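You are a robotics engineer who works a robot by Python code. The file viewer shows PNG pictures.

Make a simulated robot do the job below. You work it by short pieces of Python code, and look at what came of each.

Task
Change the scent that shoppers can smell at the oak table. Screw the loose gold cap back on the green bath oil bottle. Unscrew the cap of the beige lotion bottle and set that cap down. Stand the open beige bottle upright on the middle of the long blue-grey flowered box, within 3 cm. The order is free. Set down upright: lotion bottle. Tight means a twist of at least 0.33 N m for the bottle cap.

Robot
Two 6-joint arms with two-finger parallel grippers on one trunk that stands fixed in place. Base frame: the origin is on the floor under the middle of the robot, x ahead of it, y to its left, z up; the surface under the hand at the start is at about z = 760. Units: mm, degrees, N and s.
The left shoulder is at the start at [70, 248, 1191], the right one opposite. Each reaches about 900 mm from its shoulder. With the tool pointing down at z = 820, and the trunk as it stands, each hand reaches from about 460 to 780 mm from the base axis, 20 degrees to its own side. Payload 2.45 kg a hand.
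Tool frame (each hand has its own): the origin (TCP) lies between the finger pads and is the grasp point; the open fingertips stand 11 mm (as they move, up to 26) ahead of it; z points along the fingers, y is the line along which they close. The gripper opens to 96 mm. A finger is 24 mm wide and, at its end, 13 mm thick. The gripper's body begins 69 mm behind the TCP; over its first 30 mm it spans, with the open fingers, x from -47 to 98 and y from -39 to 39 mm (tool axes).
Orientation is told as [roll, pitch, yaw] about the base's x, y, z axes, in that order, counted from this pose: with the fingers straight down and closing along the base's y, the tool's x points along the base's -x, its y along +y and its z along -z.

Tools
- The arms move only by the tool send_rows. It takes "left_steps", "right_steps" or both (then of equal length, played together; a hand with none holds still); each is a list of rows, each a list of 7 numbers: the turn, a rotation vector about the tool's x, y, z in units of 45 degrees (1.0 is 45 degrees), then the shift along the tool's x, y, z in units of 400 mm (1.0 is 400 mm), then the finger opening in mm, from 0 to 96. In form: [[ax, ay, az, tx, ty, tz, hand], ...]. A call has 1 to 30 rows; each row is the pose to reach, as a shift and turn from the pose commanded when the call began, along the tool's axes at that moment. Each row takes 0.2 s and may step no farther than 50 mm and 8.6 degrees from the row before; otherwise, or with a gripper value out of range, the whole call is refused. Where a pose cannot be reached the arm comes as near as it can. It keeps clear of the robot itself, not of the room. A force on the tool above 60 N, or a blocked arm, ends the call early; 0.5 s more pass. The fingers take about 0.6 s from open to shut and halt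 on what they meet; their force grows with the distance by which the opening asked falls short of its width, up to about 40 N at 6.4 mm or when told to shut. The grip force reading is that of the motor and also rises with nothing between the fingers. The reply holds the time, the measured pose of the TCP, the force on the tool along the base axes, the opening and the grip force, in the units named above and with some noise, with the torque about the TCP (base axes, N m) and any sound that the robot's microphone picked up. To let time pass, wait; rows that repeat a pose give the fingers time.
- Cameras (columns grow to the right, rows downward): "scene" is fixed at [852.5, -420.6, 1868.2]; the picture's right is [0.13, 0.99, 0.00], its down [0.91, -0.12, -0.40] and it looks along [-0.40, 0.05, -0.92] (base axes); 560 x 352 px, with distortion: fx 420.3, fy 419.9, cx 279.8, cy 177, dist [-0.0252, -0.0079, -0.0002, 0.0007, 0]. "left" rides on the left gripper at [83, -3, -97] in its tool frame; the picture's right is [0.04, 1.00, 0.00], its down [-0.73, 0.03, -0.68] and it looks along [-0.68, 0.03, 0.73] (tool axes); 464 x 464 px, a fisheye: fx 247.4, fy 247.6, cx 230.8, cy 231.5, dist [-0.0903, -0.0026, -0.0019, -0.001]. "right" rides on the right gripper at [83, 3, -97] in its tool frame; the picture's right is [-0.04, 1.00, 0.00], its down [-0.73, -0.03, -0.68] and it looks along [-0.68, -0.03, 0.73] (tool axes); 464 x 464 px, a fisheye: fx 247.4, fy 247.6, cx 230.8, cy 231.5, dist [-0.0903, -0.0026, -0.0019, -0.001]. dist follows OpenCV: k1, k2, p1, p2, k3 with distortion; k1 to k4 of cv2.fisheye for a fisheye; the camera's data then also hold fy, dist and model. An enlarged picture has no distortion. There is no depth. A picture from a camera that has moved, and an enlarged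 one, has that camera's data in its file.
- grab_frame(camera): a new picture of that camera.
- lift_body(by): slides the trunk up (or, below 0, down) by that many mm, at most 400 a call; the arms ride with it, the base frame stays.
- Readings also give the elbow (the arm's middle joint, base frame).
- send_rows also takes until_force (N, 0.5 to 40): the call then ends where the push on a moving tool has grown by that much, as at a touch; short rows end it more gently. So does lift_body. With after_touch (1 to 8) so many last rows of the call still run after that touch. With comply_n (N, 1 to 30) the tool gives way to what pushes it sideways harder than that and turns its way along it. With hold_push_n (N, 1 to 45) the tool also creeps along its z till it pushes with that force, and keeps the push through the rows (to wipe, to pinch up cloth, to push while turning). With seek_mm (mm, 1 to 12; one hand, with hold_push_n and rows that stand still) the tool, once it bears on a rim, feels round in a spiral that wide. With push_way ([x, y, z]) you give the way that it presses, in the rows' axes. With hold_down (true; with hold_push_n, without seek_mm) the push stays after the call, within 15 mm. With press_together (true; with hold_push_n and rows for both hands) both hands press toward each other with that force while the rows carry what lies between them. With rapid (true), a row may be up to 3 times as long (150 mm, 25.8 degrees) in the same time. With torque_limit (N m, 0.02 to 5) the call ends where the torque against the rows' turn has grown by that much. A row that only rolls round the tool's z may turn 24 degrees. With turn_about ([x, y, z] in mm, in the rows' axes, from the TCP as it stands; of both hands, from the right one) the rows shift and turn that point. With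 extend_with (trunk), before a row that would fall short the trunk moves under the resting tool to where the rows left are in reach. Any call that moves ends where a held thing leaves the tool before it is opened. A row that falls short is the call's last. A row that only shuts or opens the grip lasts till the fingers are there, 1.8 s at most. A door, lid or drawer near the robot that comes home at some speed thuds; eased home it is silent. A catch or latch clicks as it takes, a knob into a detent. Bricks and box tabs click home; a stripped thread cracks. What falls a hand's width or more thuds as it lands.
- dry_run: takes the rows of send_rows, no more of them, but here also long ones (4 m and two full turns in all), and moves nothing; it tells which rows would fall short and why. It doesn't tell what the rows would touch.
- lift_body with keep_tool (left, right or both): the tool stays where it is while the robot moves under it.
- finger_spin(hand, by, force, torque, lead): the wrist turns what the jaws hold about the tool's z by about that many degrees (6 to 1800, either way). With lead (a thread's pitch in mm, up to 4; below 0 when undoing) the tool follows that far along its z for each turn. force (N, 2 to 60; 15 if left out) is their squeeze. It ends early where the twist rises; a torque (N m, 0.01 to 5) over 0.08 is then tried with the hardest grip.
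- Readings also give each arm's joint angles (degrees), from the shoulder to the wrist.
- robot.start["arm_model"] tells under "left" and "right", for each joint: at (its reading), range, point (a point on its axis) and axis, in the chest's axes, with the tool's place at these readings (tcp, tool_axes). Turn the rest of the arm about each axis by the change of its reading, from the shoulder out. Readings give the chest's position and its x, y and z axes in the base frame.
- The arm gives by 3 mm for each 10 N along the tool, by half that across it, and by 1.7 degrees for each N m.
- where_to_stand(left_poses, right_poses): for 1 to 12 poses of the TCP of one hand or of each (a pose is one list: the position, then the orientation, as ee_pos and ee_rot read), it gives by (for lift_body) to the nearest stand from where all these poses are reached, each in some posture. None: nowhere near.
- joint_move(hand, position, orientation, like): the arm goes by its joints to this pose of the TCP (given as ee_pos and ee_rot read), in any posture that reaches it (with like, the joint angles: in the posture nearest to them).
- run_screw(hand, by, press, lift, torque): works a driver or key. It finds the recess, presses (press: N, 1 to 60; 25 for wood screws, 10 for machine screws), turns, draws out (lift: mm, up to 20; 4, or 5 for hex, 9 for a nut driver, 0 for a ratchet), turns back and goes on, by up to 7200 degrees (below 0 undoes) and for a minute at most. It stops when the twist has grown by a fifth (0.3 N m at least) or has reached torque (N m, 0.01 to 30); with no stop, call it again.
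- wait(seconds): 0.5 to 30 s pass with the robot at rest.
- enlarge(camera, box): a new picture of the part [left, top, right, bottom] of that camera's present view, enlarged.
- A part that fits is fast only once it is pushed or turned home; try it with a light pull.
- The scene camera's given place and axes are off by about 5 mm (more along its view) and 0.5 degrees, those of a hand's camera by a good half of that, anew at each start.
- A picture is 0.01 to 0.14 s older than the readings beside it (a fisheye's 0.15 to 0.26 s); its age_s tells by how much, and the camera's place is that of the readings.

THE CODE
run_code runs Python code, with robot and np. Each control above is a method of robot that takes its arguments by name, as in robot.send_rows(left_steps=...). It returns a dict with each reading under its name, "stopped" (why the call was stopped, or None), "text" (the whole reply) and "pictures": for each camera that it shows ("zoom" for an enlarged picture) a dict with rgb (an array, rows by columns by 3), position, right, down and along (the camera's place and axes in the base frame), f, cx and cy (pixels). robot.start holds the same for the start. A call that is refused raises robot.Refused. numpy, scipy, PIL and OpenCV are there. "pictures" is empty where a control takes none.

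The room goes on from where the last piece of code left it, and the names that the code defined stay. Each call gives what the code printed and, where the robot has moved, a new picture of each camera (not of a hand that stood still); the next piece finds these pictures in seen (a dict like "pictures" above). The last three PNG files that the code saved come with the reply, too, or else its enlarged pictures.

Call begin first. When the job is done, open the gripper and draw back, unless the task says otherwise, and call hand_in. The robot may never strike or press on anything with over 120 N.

Request:
begin()

```text
The code runs in /workdir/runs/start0.
time_s: 0.0
left_ee_pos: [681.0, 248.7, 1008.1]
left_ee_rot: [0.0, 0.0, -0.1]
left_ft_force: [-0.7, -0.4, -0.7]
left_moment: [-0.01, -0.04, 0.02]
left_finger_gap: 96.2
left_gripper_force: 0.0
left_joint angles: [123.3, 0.0, 0.0, 68.2, 0.0, -54.9, 0.0]
left_elbow: [400.4, 246.4, 1370.0]
right_ee_pos: [680.6, -247.7, 1008.5]
right_ee_rot: [0.1, 0.1, 0.0]
right_ft_force: [0.4, 0.1, 0.2]
right_moment: [0.01, -0.04, -0.03]
right_finger_gap: 95.9
right_gripper_force: 0.1
right_joint angles: [123.5, 0.0, 0.0, 68.3, 0.0, -55.0, 0.0]
right_elbow: [402.1, -247.6, 1372.7]
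trunk travel left (down, up): [-675.0, 165.0]
chest position: [6.8, -1.0, 1190.0]
chest axes: [[1.0, 0.0, -0.005], [0.0, 1.0, 0.0], [0.005, 0.0, 1.0]]
at 0 s; pictures: scene, right, left
```

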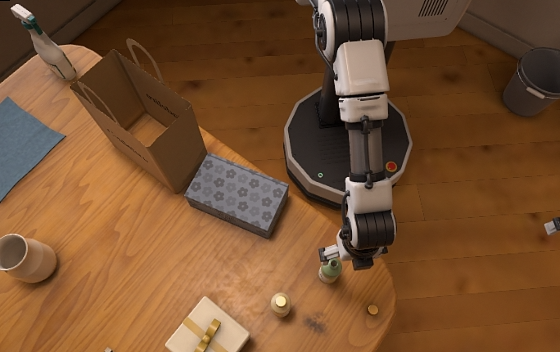

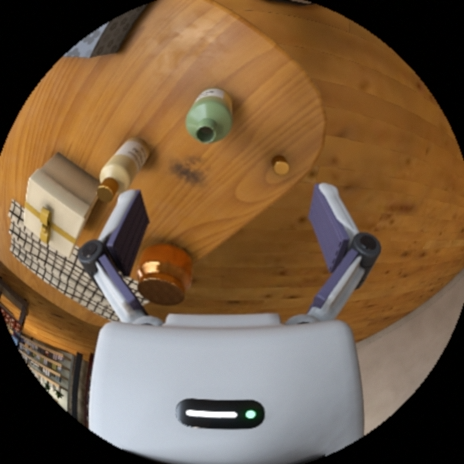

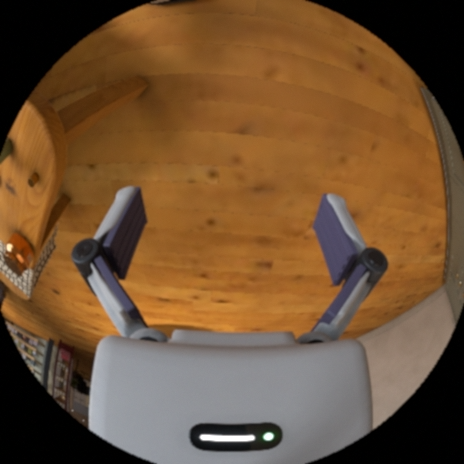

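```python
import json
print(robot.start.keys())
for k,v in robot.start['pictures'].items():
    print(k,{a:(b if a!='rgb' else b.shape) for a,b in v.items()})
print(robot.start['arm_model'])
print(robot.start['text'])
z1=robot.enlarge(camera='scene',box=[250,220,410,340])
z2=robot.enlarge(camera='scene',box=[160,130,320,250])
z3=robot.enlarge(camera='right',box=[80,70,310,230])
for z in (z1,z2,z3):
    print({a:(b if a!='rgb' else b.shape) for a,b in z['pictures']['zoom'].items()})
```

```text
dict_keys(['stopped', 'text', 'time_s', 'left_ee_pos', 'left_ee_rot', 'left_ft_force', 'left_moment', 'left_finger_gap', 'left_gripper_force', 'left_joint angles', 'left_elbow', 'right_ee_pos', 'right_ee_rot', 'right_ft_force', 'right_moment', 'right_finger_gap', 'right_gripper_force', 'right_joint angles', 'right_elbow', 'trunk travel left (down, up)', 'chest position', 'chest axes', 'pictures', 'arm_model'])
scene {'position': array([ 852.5, -420.6, 1868.2]), 'right': array([0.1278, 0.9918, 0.    ]), 'down': array([ 0.9081, -0.117 , -0.402 ]), 'along': array([-0.3987,  0.0514, -0.9156]), 'f': 420.3, 'cx': 279.8, 'cy': 177.0, 'fy': 419.9, 'dist': array([-0.0252, -0.0079, -0.0002,  0.0007,  0.    ]), 'model': 'radial', 'age_s': 0.025, 'rgb': (352, 560, 3)}
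right {'position': array([ 596.2, -245.5, 1106.2]), 'right': array([3.940e-02, 9.992e-01, 4.000e-04]), 'down': array([ 0.7343, -0.0293,  0.6782]), 'along': array([ 0.6776, -0.0264, -0.7349]), 'f': 247.4, 'cx': 230.8, 'cy': 231.5, 'fy': 247.6, 'dist': array([-0.0903, -0.0026, -0.0019, -0.001 ]), 'model': 'fisheye', 'age_s': 0.158, 'rgb': (464, 464, 3)}
left {'position': array([ 598.5,  246.7, 1105.8]), 'right': array([-3.940e-02,  9.992e-01,  5.000e-04]), 'down': array([0.7336, 0.0286, 0.679 ]), 'along': array([ 0.6784,  0.0271, -0.7342]), 'f': 247.4, 'cx': 230.8, 'cy': 231.5, 'fy': 247.6, 'dist': array([-0.0903, -0.0026, -0.0019, -0.001 ]), 'model': 'fisheye', 'age_s': 0.238, 'rgb': (464, 464, 3)}
{'left': {'at': [123.35, 0.0, 0.0, 68.2, 0.0, -54.91, -0.01], 'range': [[-66.0, 170.0], [-23.0, 147.0], [0.0, 0.0], [2.0, 144.0], [-164.0, 164.0], [-115.0, 115.0], [-172.0, 172.0]], 'point': [[64.0, 175.9, 0.6], [64.0, 248.2, 0.6], [157.9, 248.3, 63.0], [394.1, 248.3, 182.9], [493.7, 248.3, 151.9], [667.9, 248.3, 31.9], [668.4, 248.3, -23.1]], 'axis': [[0.0, -1.0, 0.0], [-0.5539, 0.0, 0.8326], [0.0, 0.0, 0.0], [-0.0001, 1.0, -0.0001], [-0.8235, 0.0, 0.5673], [0.0001, -1.0, 0.0001], [-0.0092, 0.0001, 1.0]], 'slides': [False, False, False, False, False, False, False], 'tcp': [669.8, 248.3, -174.7], 'tool_axes': [[-1.0, 0.0, -0.0092], [0.0, 1.0, -0.0001], [0.0092, -0.0001, -1.0]]}, 'right': {'at': [123.51, 0.0, 0.0, 68.32, -0.01, -54.96, 0.0], 'range': [[-66.0, 170.0], [-23.0, 147.0], [0.0, 0.0], [2.0, 144.0], [-164.0, 164.0], [-115.0, 115.0], [-172.0, 172.0]], 'point': [[64.0, -175.9, 0.6], [64.0, -248.2, 0.6], [157.7, -248.2, 63.3], [393.6, -248.2, 183.9], [493.2, -248.2, 152.9], [667.5, -248.3, 33.0], [668.0, -248.3, -22.0]], 'axis': [[0.0, -1.0, 0.0], [0.5562, 0.0, -0.831], [0.0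, 0.0, 0.0], [0.0001, 1.0, 0.0], [0.8239, 0.0, -0.5667], [0.0, -1.0, 0.0001], [0.009, -0.0001, -1.0]], 'slides': [False, False, False, False, False, False, False], 'tcp': [669.4, -248.3, -173.6], 'tool_axes': [[-1.0, 0.0, -0.009], [0.0, 1.0, -0.0001], [0.009, -0.0001, -1.0]]}}
time_s: 0.0
left_ee_pos: [681.0, 248.7, 1008.1]
left_ee_rot: [0.0, 0.0, -0.1]
left_ft_force: [-0.7, -0.4, -0.7]
left_moment: [-0.01, -0.04, 0.02]
left_finger_gap: 96.2
left_gripper_force: 0.0
left_joint angles: [123.3, 0.0, 0.0, 68.2, 0.0, -54.9, 0.0]
left_elbow: [400.4, 246.4, 1370.0]
right_ee_pos: [680.6, -247.7, 1008.5]
right_ee_rot: [0.1, 0.1, 0.0]
right_ft_force: [0.4, 0.1, 0.2]
right_moment: [0.01, -0.04, -0.03]
right_finger_gap: 95.9
right_gripper_force: 0.1
right_joint angles: [123.5, 0.0, 0.0, 68.3, 0.0, -55.0, 0.0]
right_elbow: [402.1, -247.6, 1372.7]
trunk travel left (down, up): [-675.0, 165.0]
chest position: [6.8, -1.0, 1190.0]
chest axes: [[1.0, 0.0, -0.005], [0.0, 1.0, 0.0], [0.005, 0.0, 1.0]]
{'position': array([ 852.5, -420.6, 1868.2]), 'right': array([0.1278, 0.9918, 0.    ]), 'down': array([ 0.9081, -0.117 , -0.402 ]), 'along': array([-0.3987,  0.0514, -0.9156]), 'f': 1214.0, 'cx': 133.9, 'cy': -124.6, 'age_s': 0.025, 'rgb': (350, 560, 3)}
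{'position': array([ 852.5, -420.6, 1868.2]), 'right': array([0.1278, 0.9918, 0.    ]), 'down': array([ 0.9081, -0.117 , -0.402 ]), 'along': array([-0.3987,  0.0514, -0.9156]), 'f': 1220.6, 'cx': 396.1, 'cy': 137.0, 'age_s': 0.025, 'rgb': (350, 560, 3)}
{'position': array([ 596.2, -245.5, 1106.2]), 'right': array([3.940e-02, 9.992e-01, 4.000e-04]), 'down': array([ 0.7343, -0.0293,  0.6782]), 'along': array([ 0.6776, -0.0264, -0.7349]), 'f': 319.6, 'cx': 327.7, 'cy': 408.2, 'age_s': 0.158, 'rgb': (464, 464, 3)}
at 0 s; pictures: 002_zoom.png, 003_zoom.png, 004_zoom.png
```

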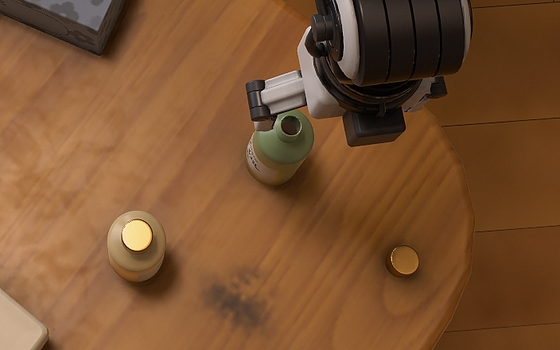

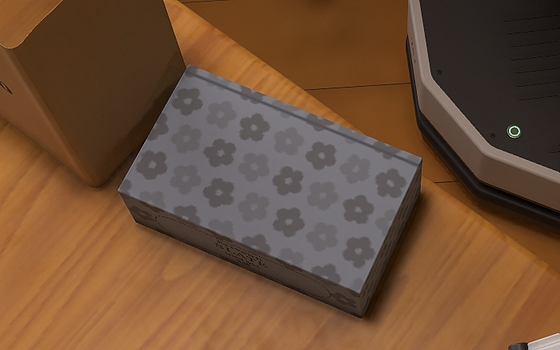

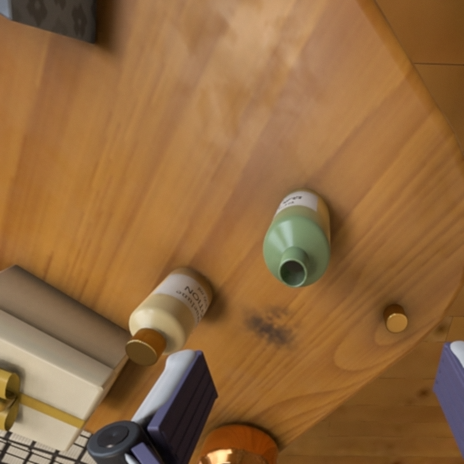

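```python
import cv2
from scipy.spatial.transform import Rotation as Rot
from PIL import Image
def ray(c,u,v):
    fx=c['f'];fy=c.get('fy',fx)
    K=np.array([[fx,0,c['cx']],[0,fy,c['cy']],[0,0,1.]])
    p=np.array([[[u,v]]],float)
    m=c.get('model')
    if m=='fisheye': q=cv2.fisheye.undistortPoints(p,K,np.array(c['dist'],float).reshape(4,1))[0,0]
    elif m=='radial': q=cv2.undistortPoints(p,K,np.array(c['dist'],float))[0,0]
    else: q=np.array([(u-c['cx'])/fx,(v-c['cy'])/fy])
    d=q[0]*np.array(c['right'])+q[1]*np.array(c['down'])+np.array(c['along'])
    return np.array(c['position'],float),d/np.linalg.norm(d)
def proj(c,P):
    P=np.atleast_2d(np.array(P,float))-c['position']
    X=np.stack([P@c['right'],P@c['down'],P@c['along']],1)
    fx=c['f'];fy=c.get('fy',fx)
    K=np.array([[fx,0,c['cx']],[0,fy,c['cy']],[0,0,1.]])
    m=c.get('model')
    if m=='fisheye':
        r=np.hypot(X[:,0],X[:,1]);th=np.arctan2(r,X[:,2]);k=c['dist']
        td=th*(1+k[0]*th**2+k[1]*th**4+k[2]*th**6+k[3]*th**8)
        s=td/np.maximum(r,1e-9)
        return np.stack([fx*X[:,0]*s+c['cx'],fy*X[:,1]*s+c['cy']],1)
    if m=='radial':
        return cv2.projectPoints(X.reshape(-1,1,3),np.zeros(3),np.zeros(3),K,np.array(c['dist'],float))[0][:,0]
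    return np.stack([fx*X[:,0]/X[:,2]+c['cx'],fy*X[:,1]/X[:,2]+c['cy']],1)
def onz(c,u,v,z):
    o,d=ray(c,u,v);return o+d*(z-o[2])/d[2]
def tri(*obs):
    A=np.zeros((3,3));b=np.zeros(3);rs=[]
    for c,u,v in obs:
        o,d=ray(c,u,v);M=np.eye(3)-np.outer(d,d);A+=M;b+=M@o;rs.append((o,M))
    P=np.linalg.solve(A,b)
    return P.round(1),[round(float(np.linalg.norm(M@(P-o))),1) for o,M in rs]
Z1,Z2,Z3=[z['pictures']['zoom'] for z in (z1,z2,z3)]
print('green mouth',tri((Z1,290,125),(Z3,293,272)))
print('beige cap',tri((Z1,137,235),(Z3,141,351)))
print('cap',tri((Z1,404,261),(Z3,396,322)))
print('stain',tri((Z1,237,300),(Z3,270,328)))
S0=robot.start['pictures']['scene'];R0=robot.start['pictures']['right']
for p in [(189,65),(422,159),(361,292),(118,190)]: print([onz(Z2,*p,z).round(0) for z in (760,820,840)])
print(onz(Z2,362,318,760),onz(Z2,135,224,760),onz(Z2,421,195,760))
```

```text
green mouth (array([ 665.1, -270.4,  908.5]), [1.4, 1.4])
beige cap (array([ 730.2, -401.7,  885.9]), [0.8, 0.8])
cap (array([ 767.5, -176.8,  784.2]), [0.3, 0.3])
stain (array([ 779.4, -321.2,  764.8]), [0.5, 0.5])
[array([ 264., -557.,  760.]), array([ 295., -550.,  820.]), array([ 306., -547.,  840.])]
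[array([ 397., -336.,  760.]), array([ 421., -341.,  820.]), array([ 430., -342.,  840.])]
[array([ 523., -411.,  760.]), array([ 541., -412.,  820.]), array([ 547., -412.,  840.])]
[array([ 391., -634.,  760.]), array([ 416., -622.,  820.]), array([ 425., -619.,  840.])]
[ 548.39606496 -413.39276362  760.        ] [ 428.4551626  -619.05600037  760.        ] [ 434.04527604 -342.26267699  760.        ]
at 0 s; pictures: none, as the robot has not moved
```

```python
R00=np.diag([-1.,1,-1])
def rpy2R(r): return Rot.from_euler('xyz',r,degrees=True).as_matrix()@R00
def R2rpy(R): return Rot.from_matrix(R@R00.T).as_euler('xyz',degrees=True)
def Rdown(yaw): return rpy2R([0,0,yaw])
def Rside(head,tilt):
    # tool z heading (deg from +x), tilt below horizontal; camera (tool x) on top
    h,t=np.radians([head,tilt])
    z=np.array([np.cos(h)*np.cos(t),np.sin(h)*np.cos(t),-np.sin(t)])
    x=np.array([np.cos(h)*np.sin(t),np.sin(h)*np.sin(t),np.cos(t)])
    return np.stack([x,np.cross(z,x),z],1)
last=robot.start
grip={'left':96,'right':96}
def pose(h,r=None):
    r=r or last
    return np.array(r[h+'_ee_pos'],float),rpy2R(r[h+'_ee_rot'])
def show(r,hs=('left','right')):
    print('t',r['time_s'],'stopped',r['stopped'])
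    for h in hs:
        print(' ',h,r[h+'_ee_pos'],r[h+'_ee_rot'],'F',r[h+'_ft_force'],'M',r[h+'_moment'],'gap',r[h+'_finger_gap'],r[h+'_gripper_force'],'q',r[h+'_joint angles'])
def mkrows(h,P,R,g=None,step=35,ang=7.5,n=None):
    p0,R0_=pose(h)
    P=p0 if P is None else np.array(P,float); R=R0_ if R is None else R
    d=R0_.T@(P-p0); rv=np.degrees(Rot.from_matrix(R0_.T@R).as_rotvec())
    if n is None: n=max(1,int(np.ceil(max(np.linalg.norm(d)/step,np.linalg.norm(rv)/ang))))
    g=grip[h] if g is None else g
    return [list(map(float,[*(rv*k/n/45),*(d*k/n/400),g])) for k in range(1,n+1)]
def goto(h,P=None,R=None,g=None,step=35,ang=7.5,quiet=False,**kw):
    global last
    while True:
        rows=mkrows(h,P,R,g,step,ang)
        more=len(rows)>30
        last=robot.send_rows(**{h+'_steps':rows[:30]},**kw)
        if g is not None: grip[h]=g
        if not more or last['stopped']: break
    if not quiet or last['stopped']: show(last,(h,))
    return last
def setgrip(h,g,n=2):
    global last
    last=robot.send_rows(**{h+'_steps':[[0,0,0,0,0,0,g]]*n}); grip[h]=g
    show(last,(h,)); return last
def dry(h,P,R):
    r=robot.dry_run(**{h+'_steps':mkrows(h,P,R,n=10)}); print(r['text'])
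def grab(cam): 
    return robot.grab_frame(camera=cam)['pictures'][cam]
def zoom(cam,box): return robot.enlarge(camera=cam,box=[int(round(b)) for b in box])['pictures']['zoom']
for head in (-30,-45,-60):
  for tilt in (0,15,30):
    R=Rside(head,tilt)
    ps=[[*(np.array([665,-270,820])-R[:,2]*d),*R2rpy(R)] for d in (0,100)]
    ps=[[float(x) for x in p] for p in ps]
    r=robot.where_to_stand(left_poses=ps,right_poses=[[665,-270,900,0,0,0],[665,-270,1000,0,0,0],[767,-177,775,0,0,0]])
    print(head,tilt,r['text'])
```

```text
solution.py:74: UserWarning: Gimbal lock detected. Setting third angle to zero since it is not possible to uniquely determine all angles.
-30 0 by: None
-30 15 by: None
-30 30 by: None
-45 0 by: None
-45 15 by: None
-45 30 by: None
-60 0 by: None
-60 15 by: None
-60 30 by: None
at 0 s; pictures: scene
```

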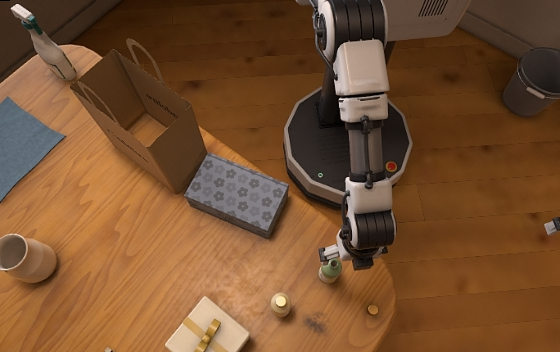

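```python
import warnings; warnings.filterwarnings('ignore')
from scipy.optimize import least_squares
AM=robot.start['arm_model']
def fk(h,q,chest=None,full=False):
    m=AM[h]
    Rr=np.eye(3);t=np.zeros(3);pts=[]
    for i in range(7):
        a=np.array(m['axis'][i],float);p=np.array(m['point'][i],float)
        pts.append(Rr@p+t)
        if np.linalg.norm(a)<.5: continue
        Ri=Rot.from_rotvec(a/np.linalg.norm(a)*np.radians(q[i]-m['at'][i])).as_matrix()
        t=Rr@(p-Ri@p)+t;Rr=Rr@Ri
    P=Rr@np.array(m['tcp'])+t;R=Rr@np.array(m['tool_axes']).T
    C=np.array(robot.start['chest axes']).T;c=np.array(last['chest position'] if chest is None else chest,float)
    if full: return [C@p+c for p in pts]+[C@P+c]
    return C@P+c,C@R
IDX=[0,1,3,4,5,6]
def ik(h,P,R,dz=0,q0=None):
    m=AM[h];rg=np.array(m['range'])[IDX]
    ch=np.array(robot.start['chest position'])+[0,0,dz]
    q0=np.array(m['at'] if q0 is None else q0,float)
    def f(x):
        q=np.zeros(7);q[IDX]=x
        p,r=fk(h,q,ch)
        return np.r_[p-P,np.degrees(Rot.from_matrix(r@R.T).as_rotvec())*3]
    s=least_squares(f,np.clip(q0[IDX],rg[:,0]+.1,rg[:,1]-.1),bounds=(rg[:,0],rg[:,1]),max_nfev=60)
    q=np.zeros(7);q[IDX]=s.x
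    return q.round(0),round(float(np.linalg.norm(s.fun)),1)
print(fk('left',AM['left']['at']))
for p in [(300,183),(330,217),(385,262),(394,280),(397,300),(394,325),(385,350)]: print(p,onz(S0,*p,762).round(0))
print([onz(Z1,*p,762).round(0) for p in [(285,3),(430,110),(455,150),(470,200),(472,250),(460,300),(435,348)]])
print([onz(Z3,*p,762).round(0) for p in [(372,0),(412,65),(445,118),(463,150),(440,320),(280,445)]])
for P in [(665,-200,820),(700,-170,820),(740,-170,820),(650,-150,900),(620,-100,900)]:
  for head in (-60,-75,-90):
    print(P,head,[(dz,*ik('left',np.array(P),Rside(head,10),dz,q0=[90,-15,0,50,-70,60,0])) for dz in (-150,-300)])
```

```text
(array([ 675.7265,  247.3   , 1011.951 ]), array([[-1.000046e+00, -5.000000e-07,  4.200000e-03],
       [ 0.000000e+00,  1.000000e+00, -1.000000e-04],
       [-4.200000e-03, -1.000000e-04, -1.000046e+00]]))
(300, 183) [ 397. -304.  762.]
(330, 217) [ 508. -237.  762.]
(385, 262) [ 650. -114.  762.]
(394, 280) [ 699. -101.  762.]
(397, 300) [ 750. -105.  762.]
(394, 325) [ 809. -127.  762.]
(385, 350) [ 863. -163.  762.]
[array([ 521., -233.,  762.]), array([ 639., -119.,  762.]), array([ 677., -105.,  762.]), array([ 722., -102.,  762.]), array([ 764., -110.,  762.]), array([ 804., -131.,  762.]), array([ 839., -161.,  762.])]
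[array([ 541., -213.,  762.]), array([ 573., -182.,  762.]), array([ 603., -152.,  762.]), array([ 623., -133.,  762.]), array([ 779., -121.,  762.]), array([ 992., -339.,  762.])]
(665, -200, 820) -60 [(-150, array([  97.,  -23.,    0.,   57.,  -59.,   63., -143.]), 54.3), (-300, array([ 117.,  -23.,    0.,   64.,  -66.,   65., -127.]), 69.2)]
(665, -200, 820) -75 [(-150, array([  96.,  -23.,    0.,   51.,  -70.,   63., -137.]), 24.6), (-300, array([ 114.,  -23.,    0.,   58.,  -74.,   68., -123.]), 39.2)]
(665, -200, 820) -90 [(-150, array([  92.,  -23.,    0.,   39.,  -84.,   67., -127.]), 0.0), (-300, array([ 110.,  -23.,    0.,   48.,  -82.,   72., -117.]), 10.9)]
(700, -170, 820) -60 [(-150, array([ 100.,  -23.,    0.,   60.,  -54.,   58., -146.]), 24.1), (-300, array([ 118.,  -23.,    0.,   66.,  -61.,   59., -129.]), 37.3)]
(700, -170, 820) -75 [(-150, array([  98.,  -22.,    0.,   52.,  -68.,   59., -137.]), 0.0), (-300, array([ 116.,  -23.,    0.,   61.,  -69.,   62., -126.]), 6.1)]
(700, -170, 820) -90 [(-150, array([  80.,  -18.,    0.,   13.,  -96.,   69., -110.]), 0.0), (-300, array([ 107.,  -20.,    0.,   41.,  -86.,   71., -114.]), 0.0)]
(740, -170, 820) -60 [(-150, array([  96.,  -23.,    0.,   50.,  -55.,   50., -141.]), 7.3), (-300, array([ 114.,  -23.,    0.,   57.,  -63.,   52., -126.]), 19.9)]
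(740, -170, 820) -75 [(-150, array([  88.,  -19.,    0.,   30.,  -80.,   55., -122.]), 0.0), (-300, array([ 109.,  -21.,    0.,   47.,  -76.,   58., -117.]), 0.0)]
(740, -170, 820) -90 [(-150, array([  79.,  -18.,    0.,   10.,  -96.,   63., -108.]), 24.5), (-300, array([ 92., -18.,   0.,  10., -97.,  69., -96.]), 9.0)]
(650, -150, 900) -60 [(-150, array([ 116.,  -23.,    0.,   80.,  -55.,   68., -145.]), 42.9), (-300, array([ 134.,  -23.,    0.,   81.,  -63.,   66., -126.]), 47.0)]
(650, -150, 900) -75 [(-150, array([ 114.,  -23.,    0.,   75.,  -64.,   69., -141.]), 13.0), (-300, array([ 131.,  -23.,    0.,   76.,  -69.,   70., -124.]), 16.8)]
(650, -150, 900) -90 [(-150, array([ 110.,  -21.,    0.,   63.,  -79.,   74., -133.]), 0.0), (-300, array([ 126.,  -21.,    0.,   65.,  -79.,   76., -120.]), 0.0)]
(620, -100, 900) -60 [(-150, array([ 122.,  -23.,    0.,   96.,  -49.,   74., -153.]), 24.5), (-300, array([ 141.,  -23.,    0.,   98.,  -57.,   70., -134.]), 28.3)]
(620, -100, 900) -75 [(-150, array([ 121.,  -22.,    0.,   91.,  -60.,   74., -150.]), 0.0), (-300, array([ 139.,  -23.,    0.,   93.,  -64.,   73., -133.]), 0.0)]
(620, -100, 900) -90 [(-150, array([ 115.,  -18.,    0.,   77.,  -79.,   78., -142.]), 0.0), (-300, array([ 132.,  -18.,    0.,   79.,  -80.,   81., -127.]), 0.0)]
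at 0 s; pictures: none, as the robot has not moved
```

```python
for dz in (-50,-100,-150):
    print('dz',dz)
    for P in [(690,-165,815),(690,-40,830),(690,-165,860)]:
        for head,tilt in ((-80,5),(-90,5),(-85,15)):
            print('  L',P,head,tilt,*ik('left',np.array(P),Rside(head,tilt),dz,q0=[90,-15,0,50,-70,60,-120]))
    for P in [(690,-165,900),(690,-165,1020),(767,-177,775),(790,-290,775),(730,-402,850),(730,-402,1020),(420,-480,900),(420,-480,1020)]:
        print('  R',P,*ik('right',np.array(P),Rdown(0),dz))
```

```text
dz -50
  L (690, -165, 815) -80 5 [  67.  -18.    0.   10.  -85.   61. -124.] 1.5
  L (690, -165, 815) -90 5 [  69.  -17.    0.   10.  -91.   65. -121.] 21.1
  L (690, -165, 815) -85 15 [  71.  -18.    0.   10.  -99.   60. -115.] 2.9
  L (690, -40, 830) -80 5 [  84.   -8.    0.   45.  -80.   74. -142.] 0.0
  L (690, -40, 830) -90 5 [  71.   -7.    0.   13.  -93.   81. -122.] 0.0
  L (690, -40, 830) -85 15 [  87.   -8.    0.   44.  -91.   70. -135.] 0.0
  L (690, -165, 860) -80 5 [  83.  -19.    0.   36.  -75.   64. -135.] 0.0
  L (690, -165, 860) -90 5 [  72.  -17.    0.   10.  -91.   68. -118.] 9.0
  L (690, -165, 860) -85 15 [  85.  -19.    0.   32.  -89.   61. -124.] 0.0
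  R (690, -165, 900) [114.  -9.   0.  60.   4. -54.   5.] 0.0
  R (690, -165, 1020) [125.  -9.   0.  58.   5. -66.   5.] 0.0
  R (767, -177, 775) [ 82.  -6.   0.  10.  -1. -67.   6.] 18.1
  R (790, -290, 775) [ 82.   3.   0.  10.   0. -63.  -3.] 31.3
  R (730, -402, 850) [ 96.  13.   0.  28.  -1. -68. -13.] 0.0
  R (730, -402, 1020) [110.  13.   0.  28.  -5. -82. -12.] 0.0
  R (420, -480, 900) [152.  60.   0. 116. -76. -52.  29.] 0.0
  R (420, -480, 1020) [169.  57.   0. 114. -64. -67.  22.] 0.0
dz -100
  L (690, -165, 815) -80 5 [  84.  -19.    0.   37.  -74.   64. -136.] 0.0
  L (690, -165, 815) -90 5 [  72.  -17.    0.   10.  -91.   69. -117.] 7.8
  L (690, -165, 815) -85 15 [  86.  -19.    0.   33.  -89.   61. -125.] 0.0
  L (690, -40, 830) -80 5 [  93.   -8.    0.   56.  -78.   75. -144.] 0.0
  L (690, -40, 830) -90 5 [  86.   -7.    0.   38.  -89.   81. -132.] 0.0
  L (690, -40, 830) -85 15 [  95.   -9.    0.   53.  -90.   70. -136.] 0.0
  L (690, -165, 860) -80 5 [  92.  -20.    0.   47.  -71.   66. -137.] 0.0
  L (690, -165, 860) -90 5 [  82.  -18.    0.   22.  -88.   71. -120.] 0.0
  L (690, -165, 860) -85 15 [  94.  -20.    0.   43.  -85.   62. -126.] 0.0
  R (690, -165, 900) [119.  -9.   0.  61.   5. -58.   5.] 0.0
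  R (690, -165, 1020) [127.  -8.   0.  55.   5. -72.   5.] 0.0
  R (767, -177, 775) [ 86.  -6.   0.  10.  -0. -72.   6.] 11.9
  R (790, -290, 775) [ 86.   3.   0.  10.   0. -69.  -3.] 25.0
  R (730, -402, 850) [102.  13.   0.  32.  -3. -70. -12.] 0.0
  R (730, -402, 1020) [107.  13.   0.  10.  -4. -96. -13.] 0.2
  R (420, -480, 900) [161.  60.   0. 116. -72. -60.  26.] 0.0
  R (420, -480, 1020) [170.  49.   0. 110. -54. -70.  16.] 9.4
dz -150
  L (690, -165, 815) -80 5 [  93.  -20.    0.   48.  -71.   66. -137.] 0.0
  L (690, -165, 815) -90 5 [  83.  -18.    0.   24.  -87.   71. -121.] 0.0
  L (690, -165, 815) -85 15 [  95.  -20.    0.   44.  -85.   62. -126.] 0.0
  L (690, -40, 830) -80 5 [ 100.   -9.    0.   63.  -77.   76. -143.] 0.0
  L (690, -40, 830) -90 5 [  95.   -8.    0.   48.  -88.   81. -133.] 0.0
  L (690, -40, 830) -85 15 [ 102.   -9.    0.   59.  -89.   71. -135.] 0.0
  L (690, -165, 860) -80 5 [ 100.  -21.    0.   54.  -69.   67. -136.] 0.0
  L (690, -165, 860) -90 5 [  93.  -19.    0.   36.  -83.   72. -124.] 0.0
  L (690, -165, 860) -85 15 [ 102.  -21.    0.   49.  -83.   64. -125.] 0.0
  R (690, -165, 900) [123.  -9.   0.  59.   5. -64.   5.] 0.0
  R (690, -165, 1020) [129.  -8.   0.  49.   5. -80.   5.] 0.0
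  R (767, -177, 775) [ 90.  -6.   0.  10.  -0. -77.   6.] 8.0
  R (790, -290, 775) [ 90.   3.   0.  10.   0. -74.  -3.] 21.1
  R (730, -402, 850) [107.  13.   0.  33.  -4. -73. -12.] 0.0
  R (730, -402, 1020) [111.  13.   0.  10.  -5. -98. -13.] 7.8
  R (420, -480, 900) [167.  58.   0. 115. -66. -65.  24.] 0.0
  R (420, -480, 1020) [170.  43.   0. 103. -45. -75.   9.] 19.1
at 0 s; pictures: none, as the robot has not moved
```

```python
last=robot.lift_body(by=-130,keep_tool='both'); show(last); print(last['chest position'],last['chest axes'])
dry('left',[690,-20,860],Rside(-85,10))
dry('right',[767,-177,775],Rdown(0))
```

```text
t 2.6 stopped None
  left [680.4, 248.7, 1008.7] [0.0, 0.1, -0.1] F [-0.6, -0.9, -0.1] M [0.01, 0.03, -0.01] gap 96.2 0.0 q [132.1, 0.0, 0.0, 60.7, 0.0, -71.1, 0.0]
  right [679.5, -248.3, 1010.2] [0.1, 0.1, 0.0] F [-1.2, 0.6, -0.2] M [0.01, -0.02, 0.01] gap 95.9 0.1 q [132.2, 0.0, 0.0, 60.7, 0.0, -71.3, 0.0]
[4.5, -0.1, 1059.8] [[1.0, 0.0, -0.0049], [0.0, 1.0, 0.0], [0.0049, 0.0, 1.0]]
every row is in reach
right hand would fall short: row 10 (row 10: the arm is stretched; short by 26.0 mm and 0.0 degrees; no clear posture reaches the last pose from here; it does with the tool turned by [21.0, -21.0, 0.0] degrees about the base axes; with extend_with the robot looks for a place from which the rows are in reach)
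at 3 s; pictures: scene
```

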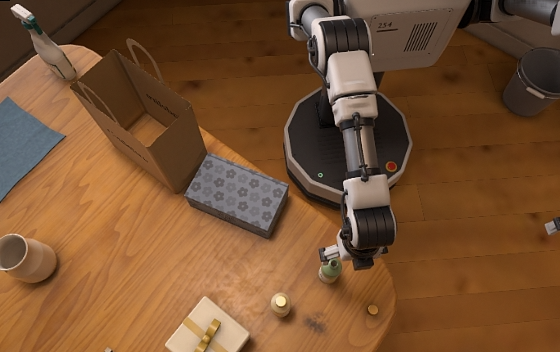

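```python
goto('left',[690,0,860],Rside(-85,10))
for pitch in (-5,-8,-12):
    dry('right',[767,-177,775],rpy2R([0,pitch,0]))
```

```text
t 6.3 stopped None
  left [690.8, -1.7, 860.3] [0.1, 79.9, 95.1] F [0.3, -0.3, -0.6] M [0.0, -0.02, 0.03] gap 96.2 0.0 q [103.0, -4.9, 0.0, 62.3, 91.6, -76.7, 41.2]
every row is in reach
every row is in reach
every row is in reach
at 6 s; pictures: scene, left
```

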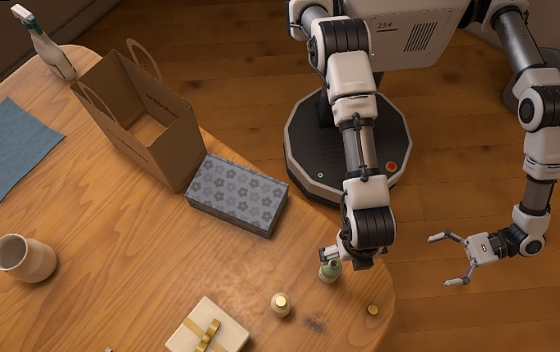

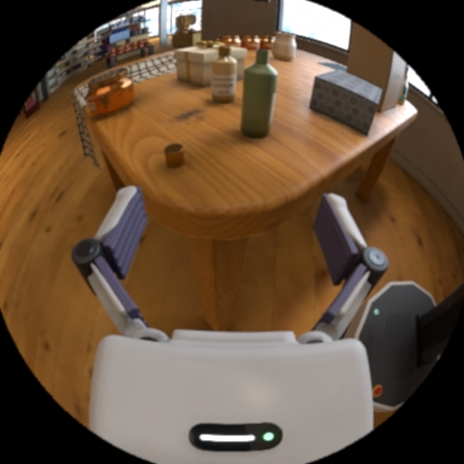

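```python
def zoom_at(cam,c,P,half):
    u,v=proj(c,P)[0]
    H,W=c['rgb'].shape[:2]
    hw=half*W/H
    l=min(max(u-hw,0),W-2*hw);t=min(max(v-half,0),H-2*half)
    return zoom(cam,[l,t,l+2*hw,t+2*half])
def plane_view(c,P,ex,ey,w,h,s,grid=10,lab=True):
    # image of the plane through P, ex to the right, ey up; w x h mm, s px/mm
    xs=(np.arange(int(w*s))-w*s/2)/s;ys=-(np.arange(int(h*s))-h*s/2)/s
    X,Y=np.meshgrid(xs,ys)
    pts=np.array(P,float)+X[...,None]*np.array(ex)+Y[...,None]*np.array(ey)
    uv=proj(c,pts.reshape(-1,3)).reshape(X.shape+(2,)).astype(np.float32)
    im=cv2.remap(np.ascontiguousarray(c['rgb']),uv[...,0],uv[...,1],cv2.INTER_CUBIC)
    if grid:
        for k in range(-int(w/2/grid),int(w/2/grid)+1):
            x=int(round(w*s/2+k*grid*s));cv2.line(im,(x,0),(x,8),(0,255,255),1)
            for j in range(-int(h/2/grid),int(h/2/grid)+1):
                y=int(round(h*s/2-j*grid*s));cv2.circle(im,(x,y),1,(255,0,0) if (k==0 or j==0) else (0,255,255),-1)
    return im
def side_view(c,P,w,h,s,grid=10):
    d=np.array(P,float)-c['position'];d[2]=0;d/=np.linalg.norm(d)
    return plane_view(c,P,np.cross(d,[0,0,1]),[0,0,1],w,h,s,grid)
def top_view(c,P,w,h,s,grid=10):
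    # right = -y, up = +x
    return plane_view(c,P,[0,-1,0],[1,0,0],w,h,s,grid)
def save(name,*ims):
    H=max(i.shape[0] for i in ims)
    Image.fromarray(np.hstack([np.pad(i,((0,H-i.shape[0]),(0,4),(0,0))) for i in ims]).astype(np.uint8)).save(name)
goto('left',[690,-40,860],Rside(-85,-15))
L1=grab('left')
Lg=zoom_at('left',L1,[665,-270,840],65);Lb=zoom_at('left',L1,[730,-402,830],45);Lc=zoom_at('left',L1,[767,-177,775],40)
save('a.png',side_view(Lg,[665,-270,840],100,180,4),side_view(Lb,[730,-402,840],100,180,4),side_view(Lc,[767,-177,780],60,60,6))
```

```text
t 8.5 stopped None
  left [687.9, -38.1, 861.4] [-179.1, 75.0, -83.9] F [0.1, 0.0, 0.2] M [0.03, 0.02, 0.0] gap 96.2 0.0 q [89.2, -8.3, 0.0, 48.2, 109.8, -92.8, 39.2]
at 9 s; pictures: scene, left, a.png
```

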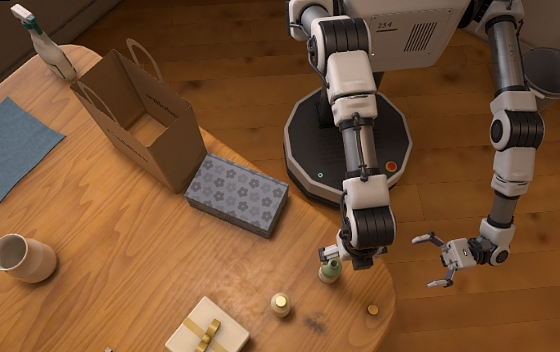

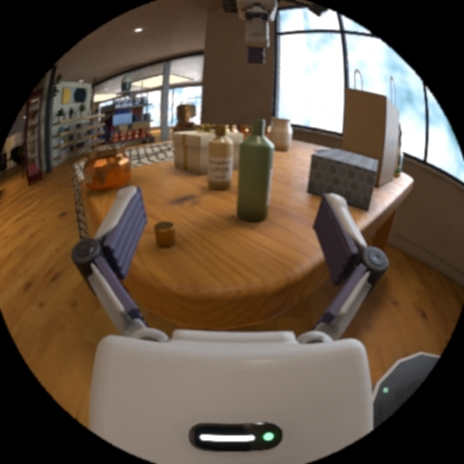

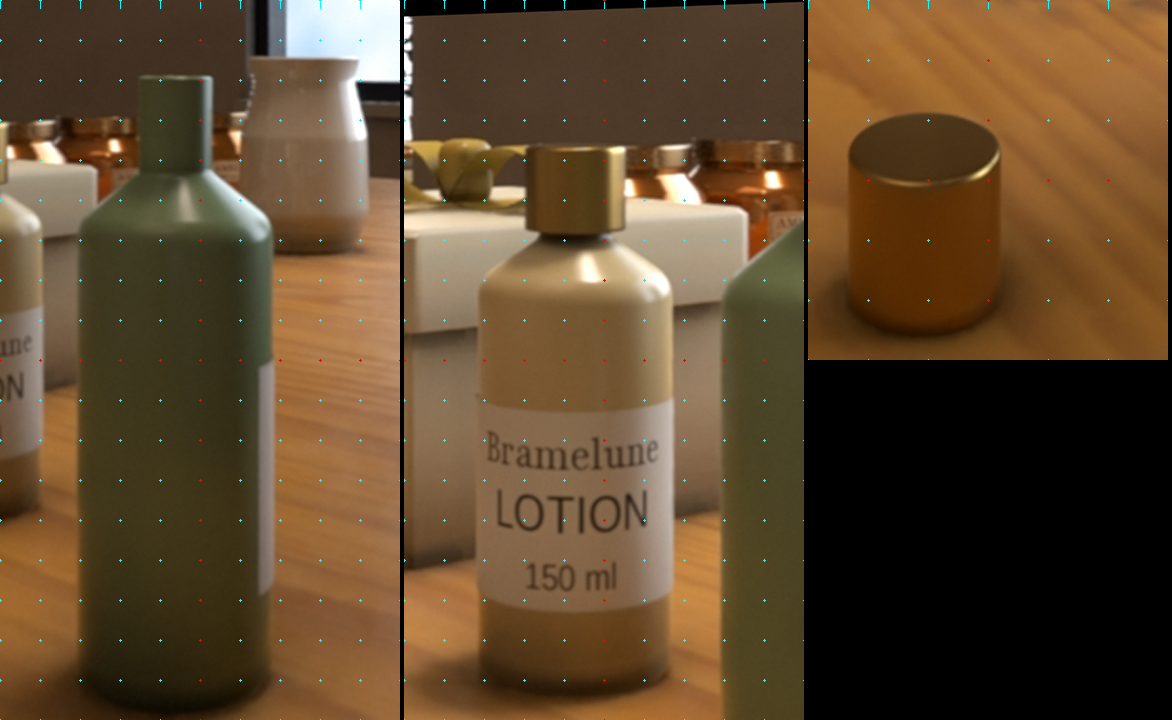

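```python
views=[]
def snap(h):
    global last
    last=robot.wait(seconds=0.5)
    r=robot.grab_frame(camera=h);c=r['pictures'][h]
    c=dict(c);c['tcp'],c['R']=pose(h);c['hand']=h
    return c
for P,rpy in [((680,-248,1000),(0,0,0)),((680,-300,980),(0,0,-45)),((680,-300,980),(0,0,-90)),((690,-300,980),(0,0,-140)),((640,-330,1000),(0,-12,-20)),((680,-340,980),(0,0,45)),((690,-330,980),(0,0,90)),((690,-300,980),(0,0,140)),((690,-280,1000),(10,0,60)),((690,-380,980),(0,0,0))]:
    goto('right',P,rpy2R(rpy),quiet=True)
    views.append(snap('right'))
    c=views[-1]
    print(c['tcp'],R2rpy(c['R']).round(1),(c['R'].T@(c['position']-c['tcp'])).round(1),(c['R'].T@c['along']).round(4))
save('a.png',np.vstack([np.hstack([v['rgb'] for v in views[:3]]),np.hstack([v['rgb'] for v in views[5:8]])]))
```

```text
[ 678.8 -248.6 1001.5] [ 0.1  0.1 -0. ] [ 83.1   2.5 -97.8] [-0.6782 -0.0285  0.7344]
[ 679.6 -297.8  979. ] [  0.    0.  -44.7] [ 80.7   2.3 -96.4] [-0.6778 -0.0289  0.7347]
[ 680.6 -301.7  980. ] [  0.1  -0.4 -90.2] [ 82.    3.9 -97.2] [-0.6787 -0.0292  0.7339]
[ 689.  -299.9  981.5] [  -0.2    0.  -140. ] [ 81.5   4.  -94.4] [-0.6789 -0.03    0.7336]
[ 640.  -331.   998.3] [  0.  -11.9 -20. ] [ 83.9   2.6 -96.9] [-0.6785 -0.0278  0.7342]
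[ 679.9 -338.4  980.5] [-0.1 -0.3 44.8] [ 83.3   2.3 -96.1] [-0.6793 -0.0275  0.7333]
[ 690.9 -330.6  979.5] [ 0.   0.  90.2] [ 85.    2.4 -97.1] [-0.68   -0.0282  0.7326]
[ 689.  -301.2  980.5] [-1.000e-01 -1.000e-01  1.398e+02] [ 84.6   3.9 -96.5] [-0.6785 -0.0269  0.7341]
[ 691.5 -280.1  999.9] [ 9.7  0.1 60.1] [ 83.2   3.7 -96.1] [-0.679  -0.0275  0.7337]
[ 689.6 -378.3  978.9] [0.1 0.3 0.1] [ 83.7   2.5 -97.9] [-0.6801 -0.0292  0.7326]
at 35 s; pictures: scene, right, a.png
```

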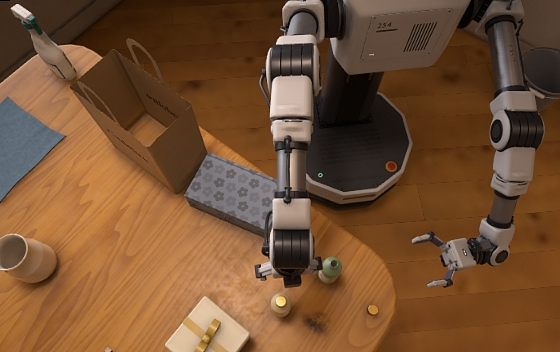

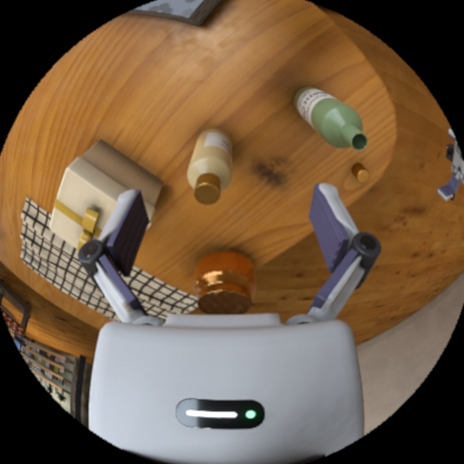

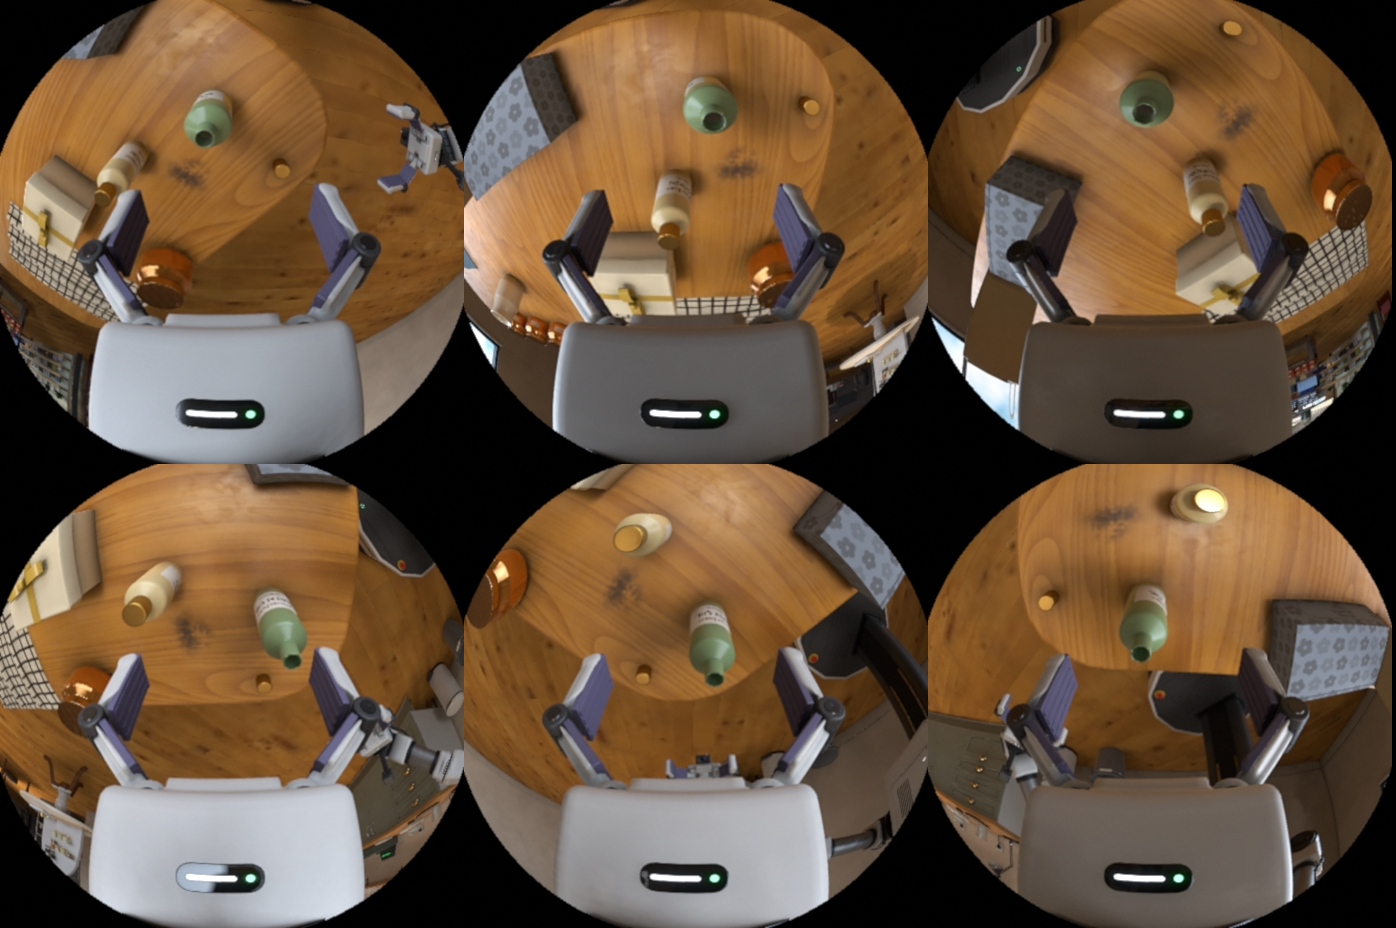

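```python
feat={'g':np.array([667,-270,910.]),'b':np.array([733,-402,891.]),'c':np.array([772,-177,784.])}
rows=[np.hstack([top_view(v,P,40,40,3.4) for v in views]) for P in feat.values()]
save('a.png',np.vstack(rows))
for i in range(5):
    r=robot.grab_frame(camera='right');print(r.get('right_ee_pos'),r.get('right_ee_rot'),r['pictures']['right']['position'],r['pictures']['right']['along'])
for i in range(4):
    r=robot.wait(seconds=0.5);print(r.get('right_ee_pos'),r.get('right_ee_rot'))
```

```text
None None [ 606.4 -376.1 1077.2] [ 0.6763 -0.0267 -0.7362]
None None [ 606.4 -376.1 1077.2] [ 0.6763 -0.0267 -0.7362]
None None [ 606.4 -376.1 1077.2] [ 0.6763 -0.0267 -0.7362]
None None [ 606.4 -376.1 1077.2] [ 0.6763 -0.0267 -0.7362]
None None [ 606.4 -376.1 1077.2] [ 0.6763 -0.0267 -0.7362]
[689.6, -378.2, 979.0] [0.1, 0.3, 0.1]
[689.6, -378.2, 979.0] [0.1, 0.3, 0.1]
[689.6, -378.3, 979.0] [0.1, 0.3, 0.1]
[689.6, -378.3, 979.0] [0.1, 0.3, 0.1]
at 37 s; pictures: scene, a.png
```

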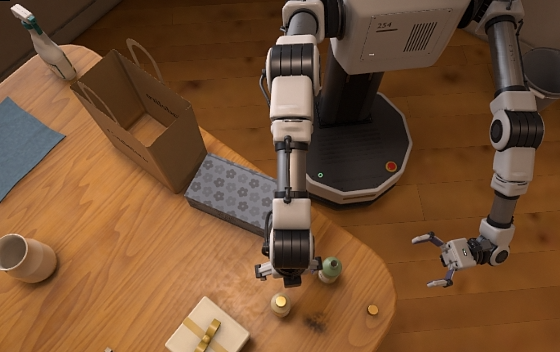

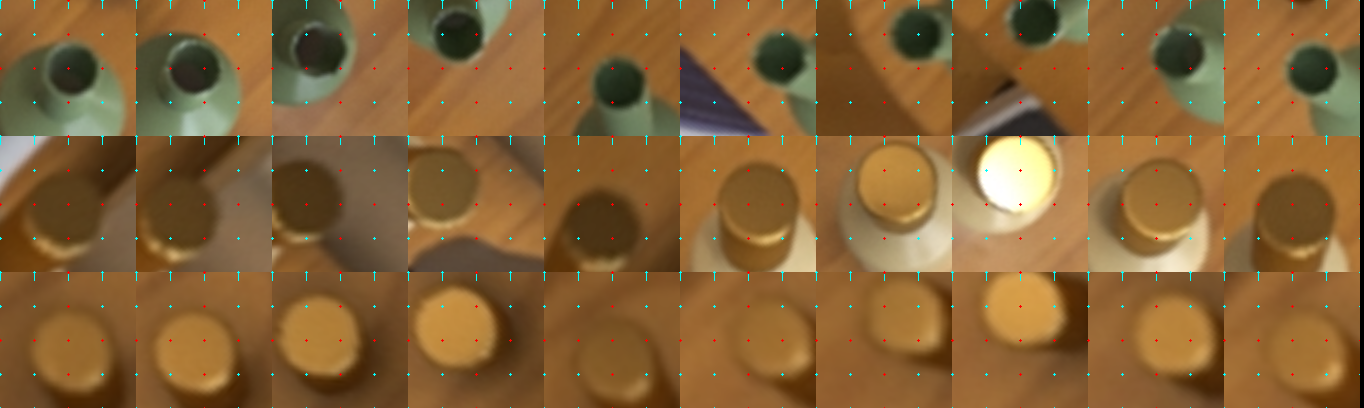

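```python
ann={'g':[(72,69),(195,70),(321,49),(458,36),(619,83),(780,58),(917,34),(1035,21),(1178,53),(1313,70)],
'b':[(64,213),(181,214),(304,202),(440,185),(601,227),(759,201),(897,182),(1016,174),(1163,198),(1296,213)],
'c':[(72,351),(195,352),(320,336),(456,326),(616,363),(772,338),(905,316),(1025,306),(1175,335),(1306,352)]}
obs=[]
for j,(k,P) in enumerate(feat.items()):
    for i,(u,v) in enumerate(ann[k]):
        dx=(u-136*i-68)/3.4;dy=-(v-136*j-68)/3.4
        obs.append((i,j,proj(views[i],P+np.array([dy,-dx,0]))[0]))
NOM={'right':(np.array([83,3,-97.]),np.mean([v['R'].T@np.stack([v['right'],v['down'],v['along']],1) for v in views],0))}
def corr(c,x,mode):
    c=dict(c)
    A=np.stack([c['right'],c['down'],c['along']],1);p=np.array(c['position'],float)
    if mode=='tcp':
        A=c['R']@NOM[c['hand']][1];p=c['tcp']+c['R']@NOM[c['hand']][0]
    c['position']=p+A@x[:3];A=A@Rot.from_rotvec(np.radians(x[3:6])).as_matrix()
    c['right'],c['down'],c['along']=A.T
    return c
sol={}
for mode in ('cam','tcp'):
    def f(x):
        cs=[corr(v,x,mode) for v in views]
        return np.r_[np.concatenate([proj(cs[i],x[6+3*j:9+3*j])[0]-uv for i,j,uv in obs]),x[:3]/10,x[3:6]/1.5]
    s=least_squares(f,np.r_[np.zeros(6),np.concatenate(list(feat.values()))])
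    sol[mode]=s.x
    print(mode,np.sqrt(np.mean(s.fun[:-6]**2)).round(2),s.x[:6].round(2),s.x[6:].reshape(3,3).round(1))
```

```text
cam 0.57 [ 1.12  3.94 -0.84 -0.34  0.41  0.02] [[ 672.8 -269.5  906. ]
 [ 738.  -401.3  888.8]
 [ 776.3 -173.4  781.6]]
tcp 0.49 [ 1.25  3.19 -0.34 -0.4   0.43  0.12] [[ 672.7 -268.5  905.6]
 [ 737.7 -400.3  888.6]
 [ 776.3 -172.5  781.6]]
at 37 s; pictures: none, as the robot has not moved
```

```python
CAL={'right':sol['tcp'][:6]}
G0=np.array([672.7,-268.5]);B0=np.array([737.7,-400.3]);C0=np.array([776.3,-172.5])
def fix(c,h=None):
    c=dict(c)
    if 'tcp' not in c: c['tcp'],c['R']=pose(h);c['hand']=h
    return corr(c,CAL[c['hand']],'tcp') if c['hand'] in CAL else c
dry('right',[*B0,898],Rdown(0));dry('right',[*B0,950],Rdown(0));dry('right',[*B0,980],Rdown(0))
W=np.array([690,-160.])
goto('left',[690,10,850],Rside(-85,8))
goto('right',[*W,980],Rdown(0),g=25)
goto('right',[*W,805],Rdown(0))
goto('right',[*W,775],Rdown(0),step=2,until_force=2)
print(last['text'])
goto('right',[*W,810],Rdown(0))
```

```text
every row is in reach
every row is in reach
right hand would fall short: row 10 (row 10: the arm is stretched; short by 5.0 mm and 0.0 degrees; the last pose is in reach with the trunk moved by 50.0 mm; with extend_with the robot looks for a place from which the rows are in reach)
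t 38.8 stopped None
  left [690.4, 10.3, 849.0] [1.1, 82.2, 96.2] F [0.0, -0.4, -0.3] M [-0.03, -0.05, 0.0] gap 96.2 0.0 q [100.8, -3.4, 0.0, 60.9, 91.9, -79.0, 40.1]
t 40.6 stopped None
  right [689.3, -158.4, 981.0] [-0.1, -0.2, 0.0] F [-0.5, 0.6, 0.4] M [-0.02, -0.02, -0.03] gap 24.9 0.0 q [128.2, -9.0, 0.0, 57.4, 5.8, -70.1, 5.2]
t 42.4 stopped None
  right [691.2, -161.7, 804.4] [-0.1, 0.3, -0.1] F [-0.1, 0.0, -0.7] M [0.02, -0.03, 0.0] gap 24.9 0.1 q [113.6, -9.1, 0.0, 61.1, 4.4, -52.3, 5.7]
t 45.2 stopped stopped in row 12 (right hand): the force on the tool changed by as much as was asked; the commanded pose now lies on the row's line, as far along as the tool got
  right [689.6, -159.0, 786.0] [-0.1, 0.2, 0.0] F [0.2, 0.1, 0.4] M [0.02, 0.02, 0.02] gap 24.9 0.0 q [111.8, -9.2, 0.0, 61.0, 4.3, -50.5, 5.9]
time_s: 45.2
left_ee_pos: [690.3, 10.6, 849.2]
left_ee_rot: [1.0, 82.1, 96.0]
left_ft_force: [-0.1, -0.2, -0.1]
left_moment: [0.01, 0.03, -0.03]
left_finger_gap: 96.2
left_gripper_force: 0.1
left_joint angles: [100.8, -3.5, 0.0, 60.9, 91.9, -79.1, 40.1]
left_elbow: [443.4, 226.1, 1103.5]
right_ee_pos: [689.6, -159.0, 786.0]
right_ee_rot: [-0.1, 0.2, 0.0]
right_ft_force: [0.2, 0.1, 0.4]
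right_moment: [0.02, 0.02, 0.02]
right_finger_gap: 24.9
right_gripper_force: 0.0
right_joint angles: [111.8, -9.2, 0.0, 61.0, 4.3, -50.5, 5.9]
right_elbow: [424.2, -186.4, 1170.0]
right joints allow a turn about the tool's z of: [160.0, -170.0]
trunk travel left (down, up): [-545.0, 295.0]
chest position: [5.1, -0.4, 1060.6]
chest axes: [[1.0, 0.0, -0.0052], [0.0, 1.0, -0.0001], [0.0052, 0.0001, 1.0]]
stopped in row 12 (right hand): the force on the tool changed by as much as was asked; the commanded pose now lies on the row's line, as far along as the tool got
t 45.9 stopped None
  right [689.5, -160.8, 810.0] [0.3, -0.4, 0.0] F [-0.3, 0.0, -0.2] M [0.0, 0.03, 0.05] gap 24.9 0.1 q [114.8, -9.0, 0.0, 62.8, 5.1, -51.1, 5.0]
at 46 s; pictures: scene, right, left
```

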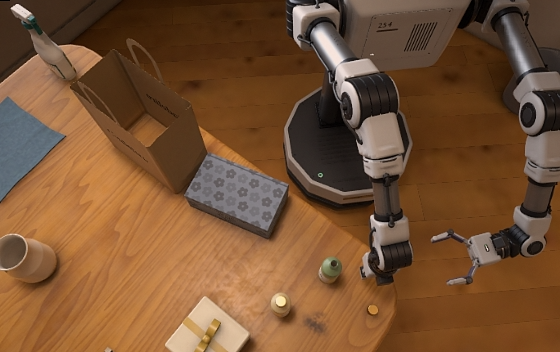

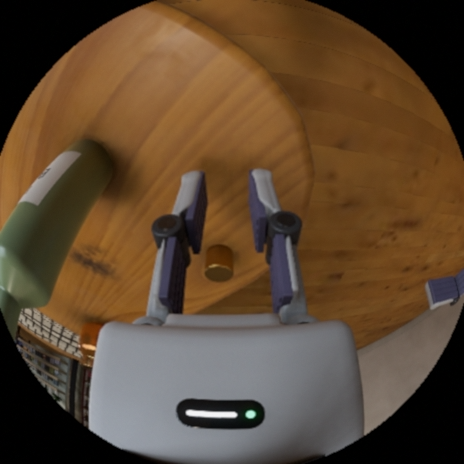

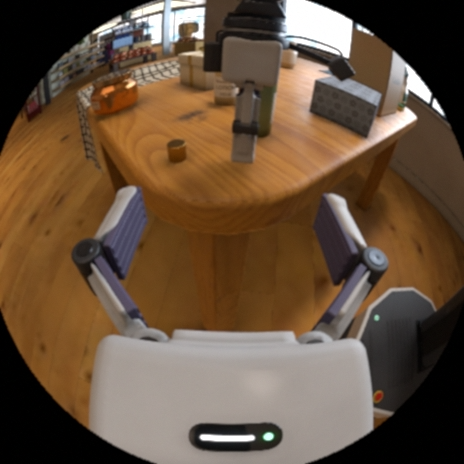

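```python
def fine(h,P,R,tol=0.5,n=3):
    global last
    for i in range(n):
        p,r=pose(h)
        if np.linalg.norm(p-P)<tol and np.degrees(Rot.from_matrix(r.T@R).magnitude())<0.3: break
        P2=p+0.7*(np.array(P)-p); R2=r@Rot.from_rotvec(0.7*Rot.from_matrix(r.T@R).as_rotvec()).as_matrix()
        goto(h,P2,R2,quiet=True)
    show(last,(h,))
def look(h,P,half=60):
    global last
    last=robot.wait(seconds=0.5)
    c=dict(grab(h));z=dict(zoom_at(h,c,P,half))
    return fix(c,h),fix(z,h)
goto('right',[*W,960],Rdown(0),g=56)
goto('right',[690,-400,955],Rdown(0),quiet=True)
goto('right',[*B0,925],Rdown(0),step=20)
fine('right',[*B0,925],Rdown(0))
c,z=look('right',[*B0,885],60)
save('a.png',z['rgb'],top_view(z,[*B0,889],70,70,6.6),side_view(z,[*B0,880],70,70,6.6))
```

```text
t 47.6 stopped None
  right [691.5, -160.5, 961.1] [-0.1, 0.3, 0.0] F [-0.3, -0.5, -0.6] M [-0.02, 0.0, -0.01] gap 56.5 0.0 q [126.7, -9.0, 0.0, 58.2, 5.6, -68.1, 5.1]
t 50.8 stopped None
  right [740.3, -401.5, 925.6] [-0.2, -0.1, 0.1] F [0.1, -1.0, 0.4] M [0.01, -0.02, 0.01] gap 56.5 0.1 q [108.1, 13.0, 0.0, 25.1, -4.2, -82.2, -11.9]
t 53.3 stopped None
  right [737.1, -400.4, 923.9] [0.0, 0.0, 0.1] F [0.8, -0.5, 0.2] M [0.0, 0.02, -0.01] gap 56.5 0.1 q [108.8, 13.0, 0.0, 26.5, -4.2, -81.7, -11.8]
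at 54 s; pictures: scene, right, a.png
```

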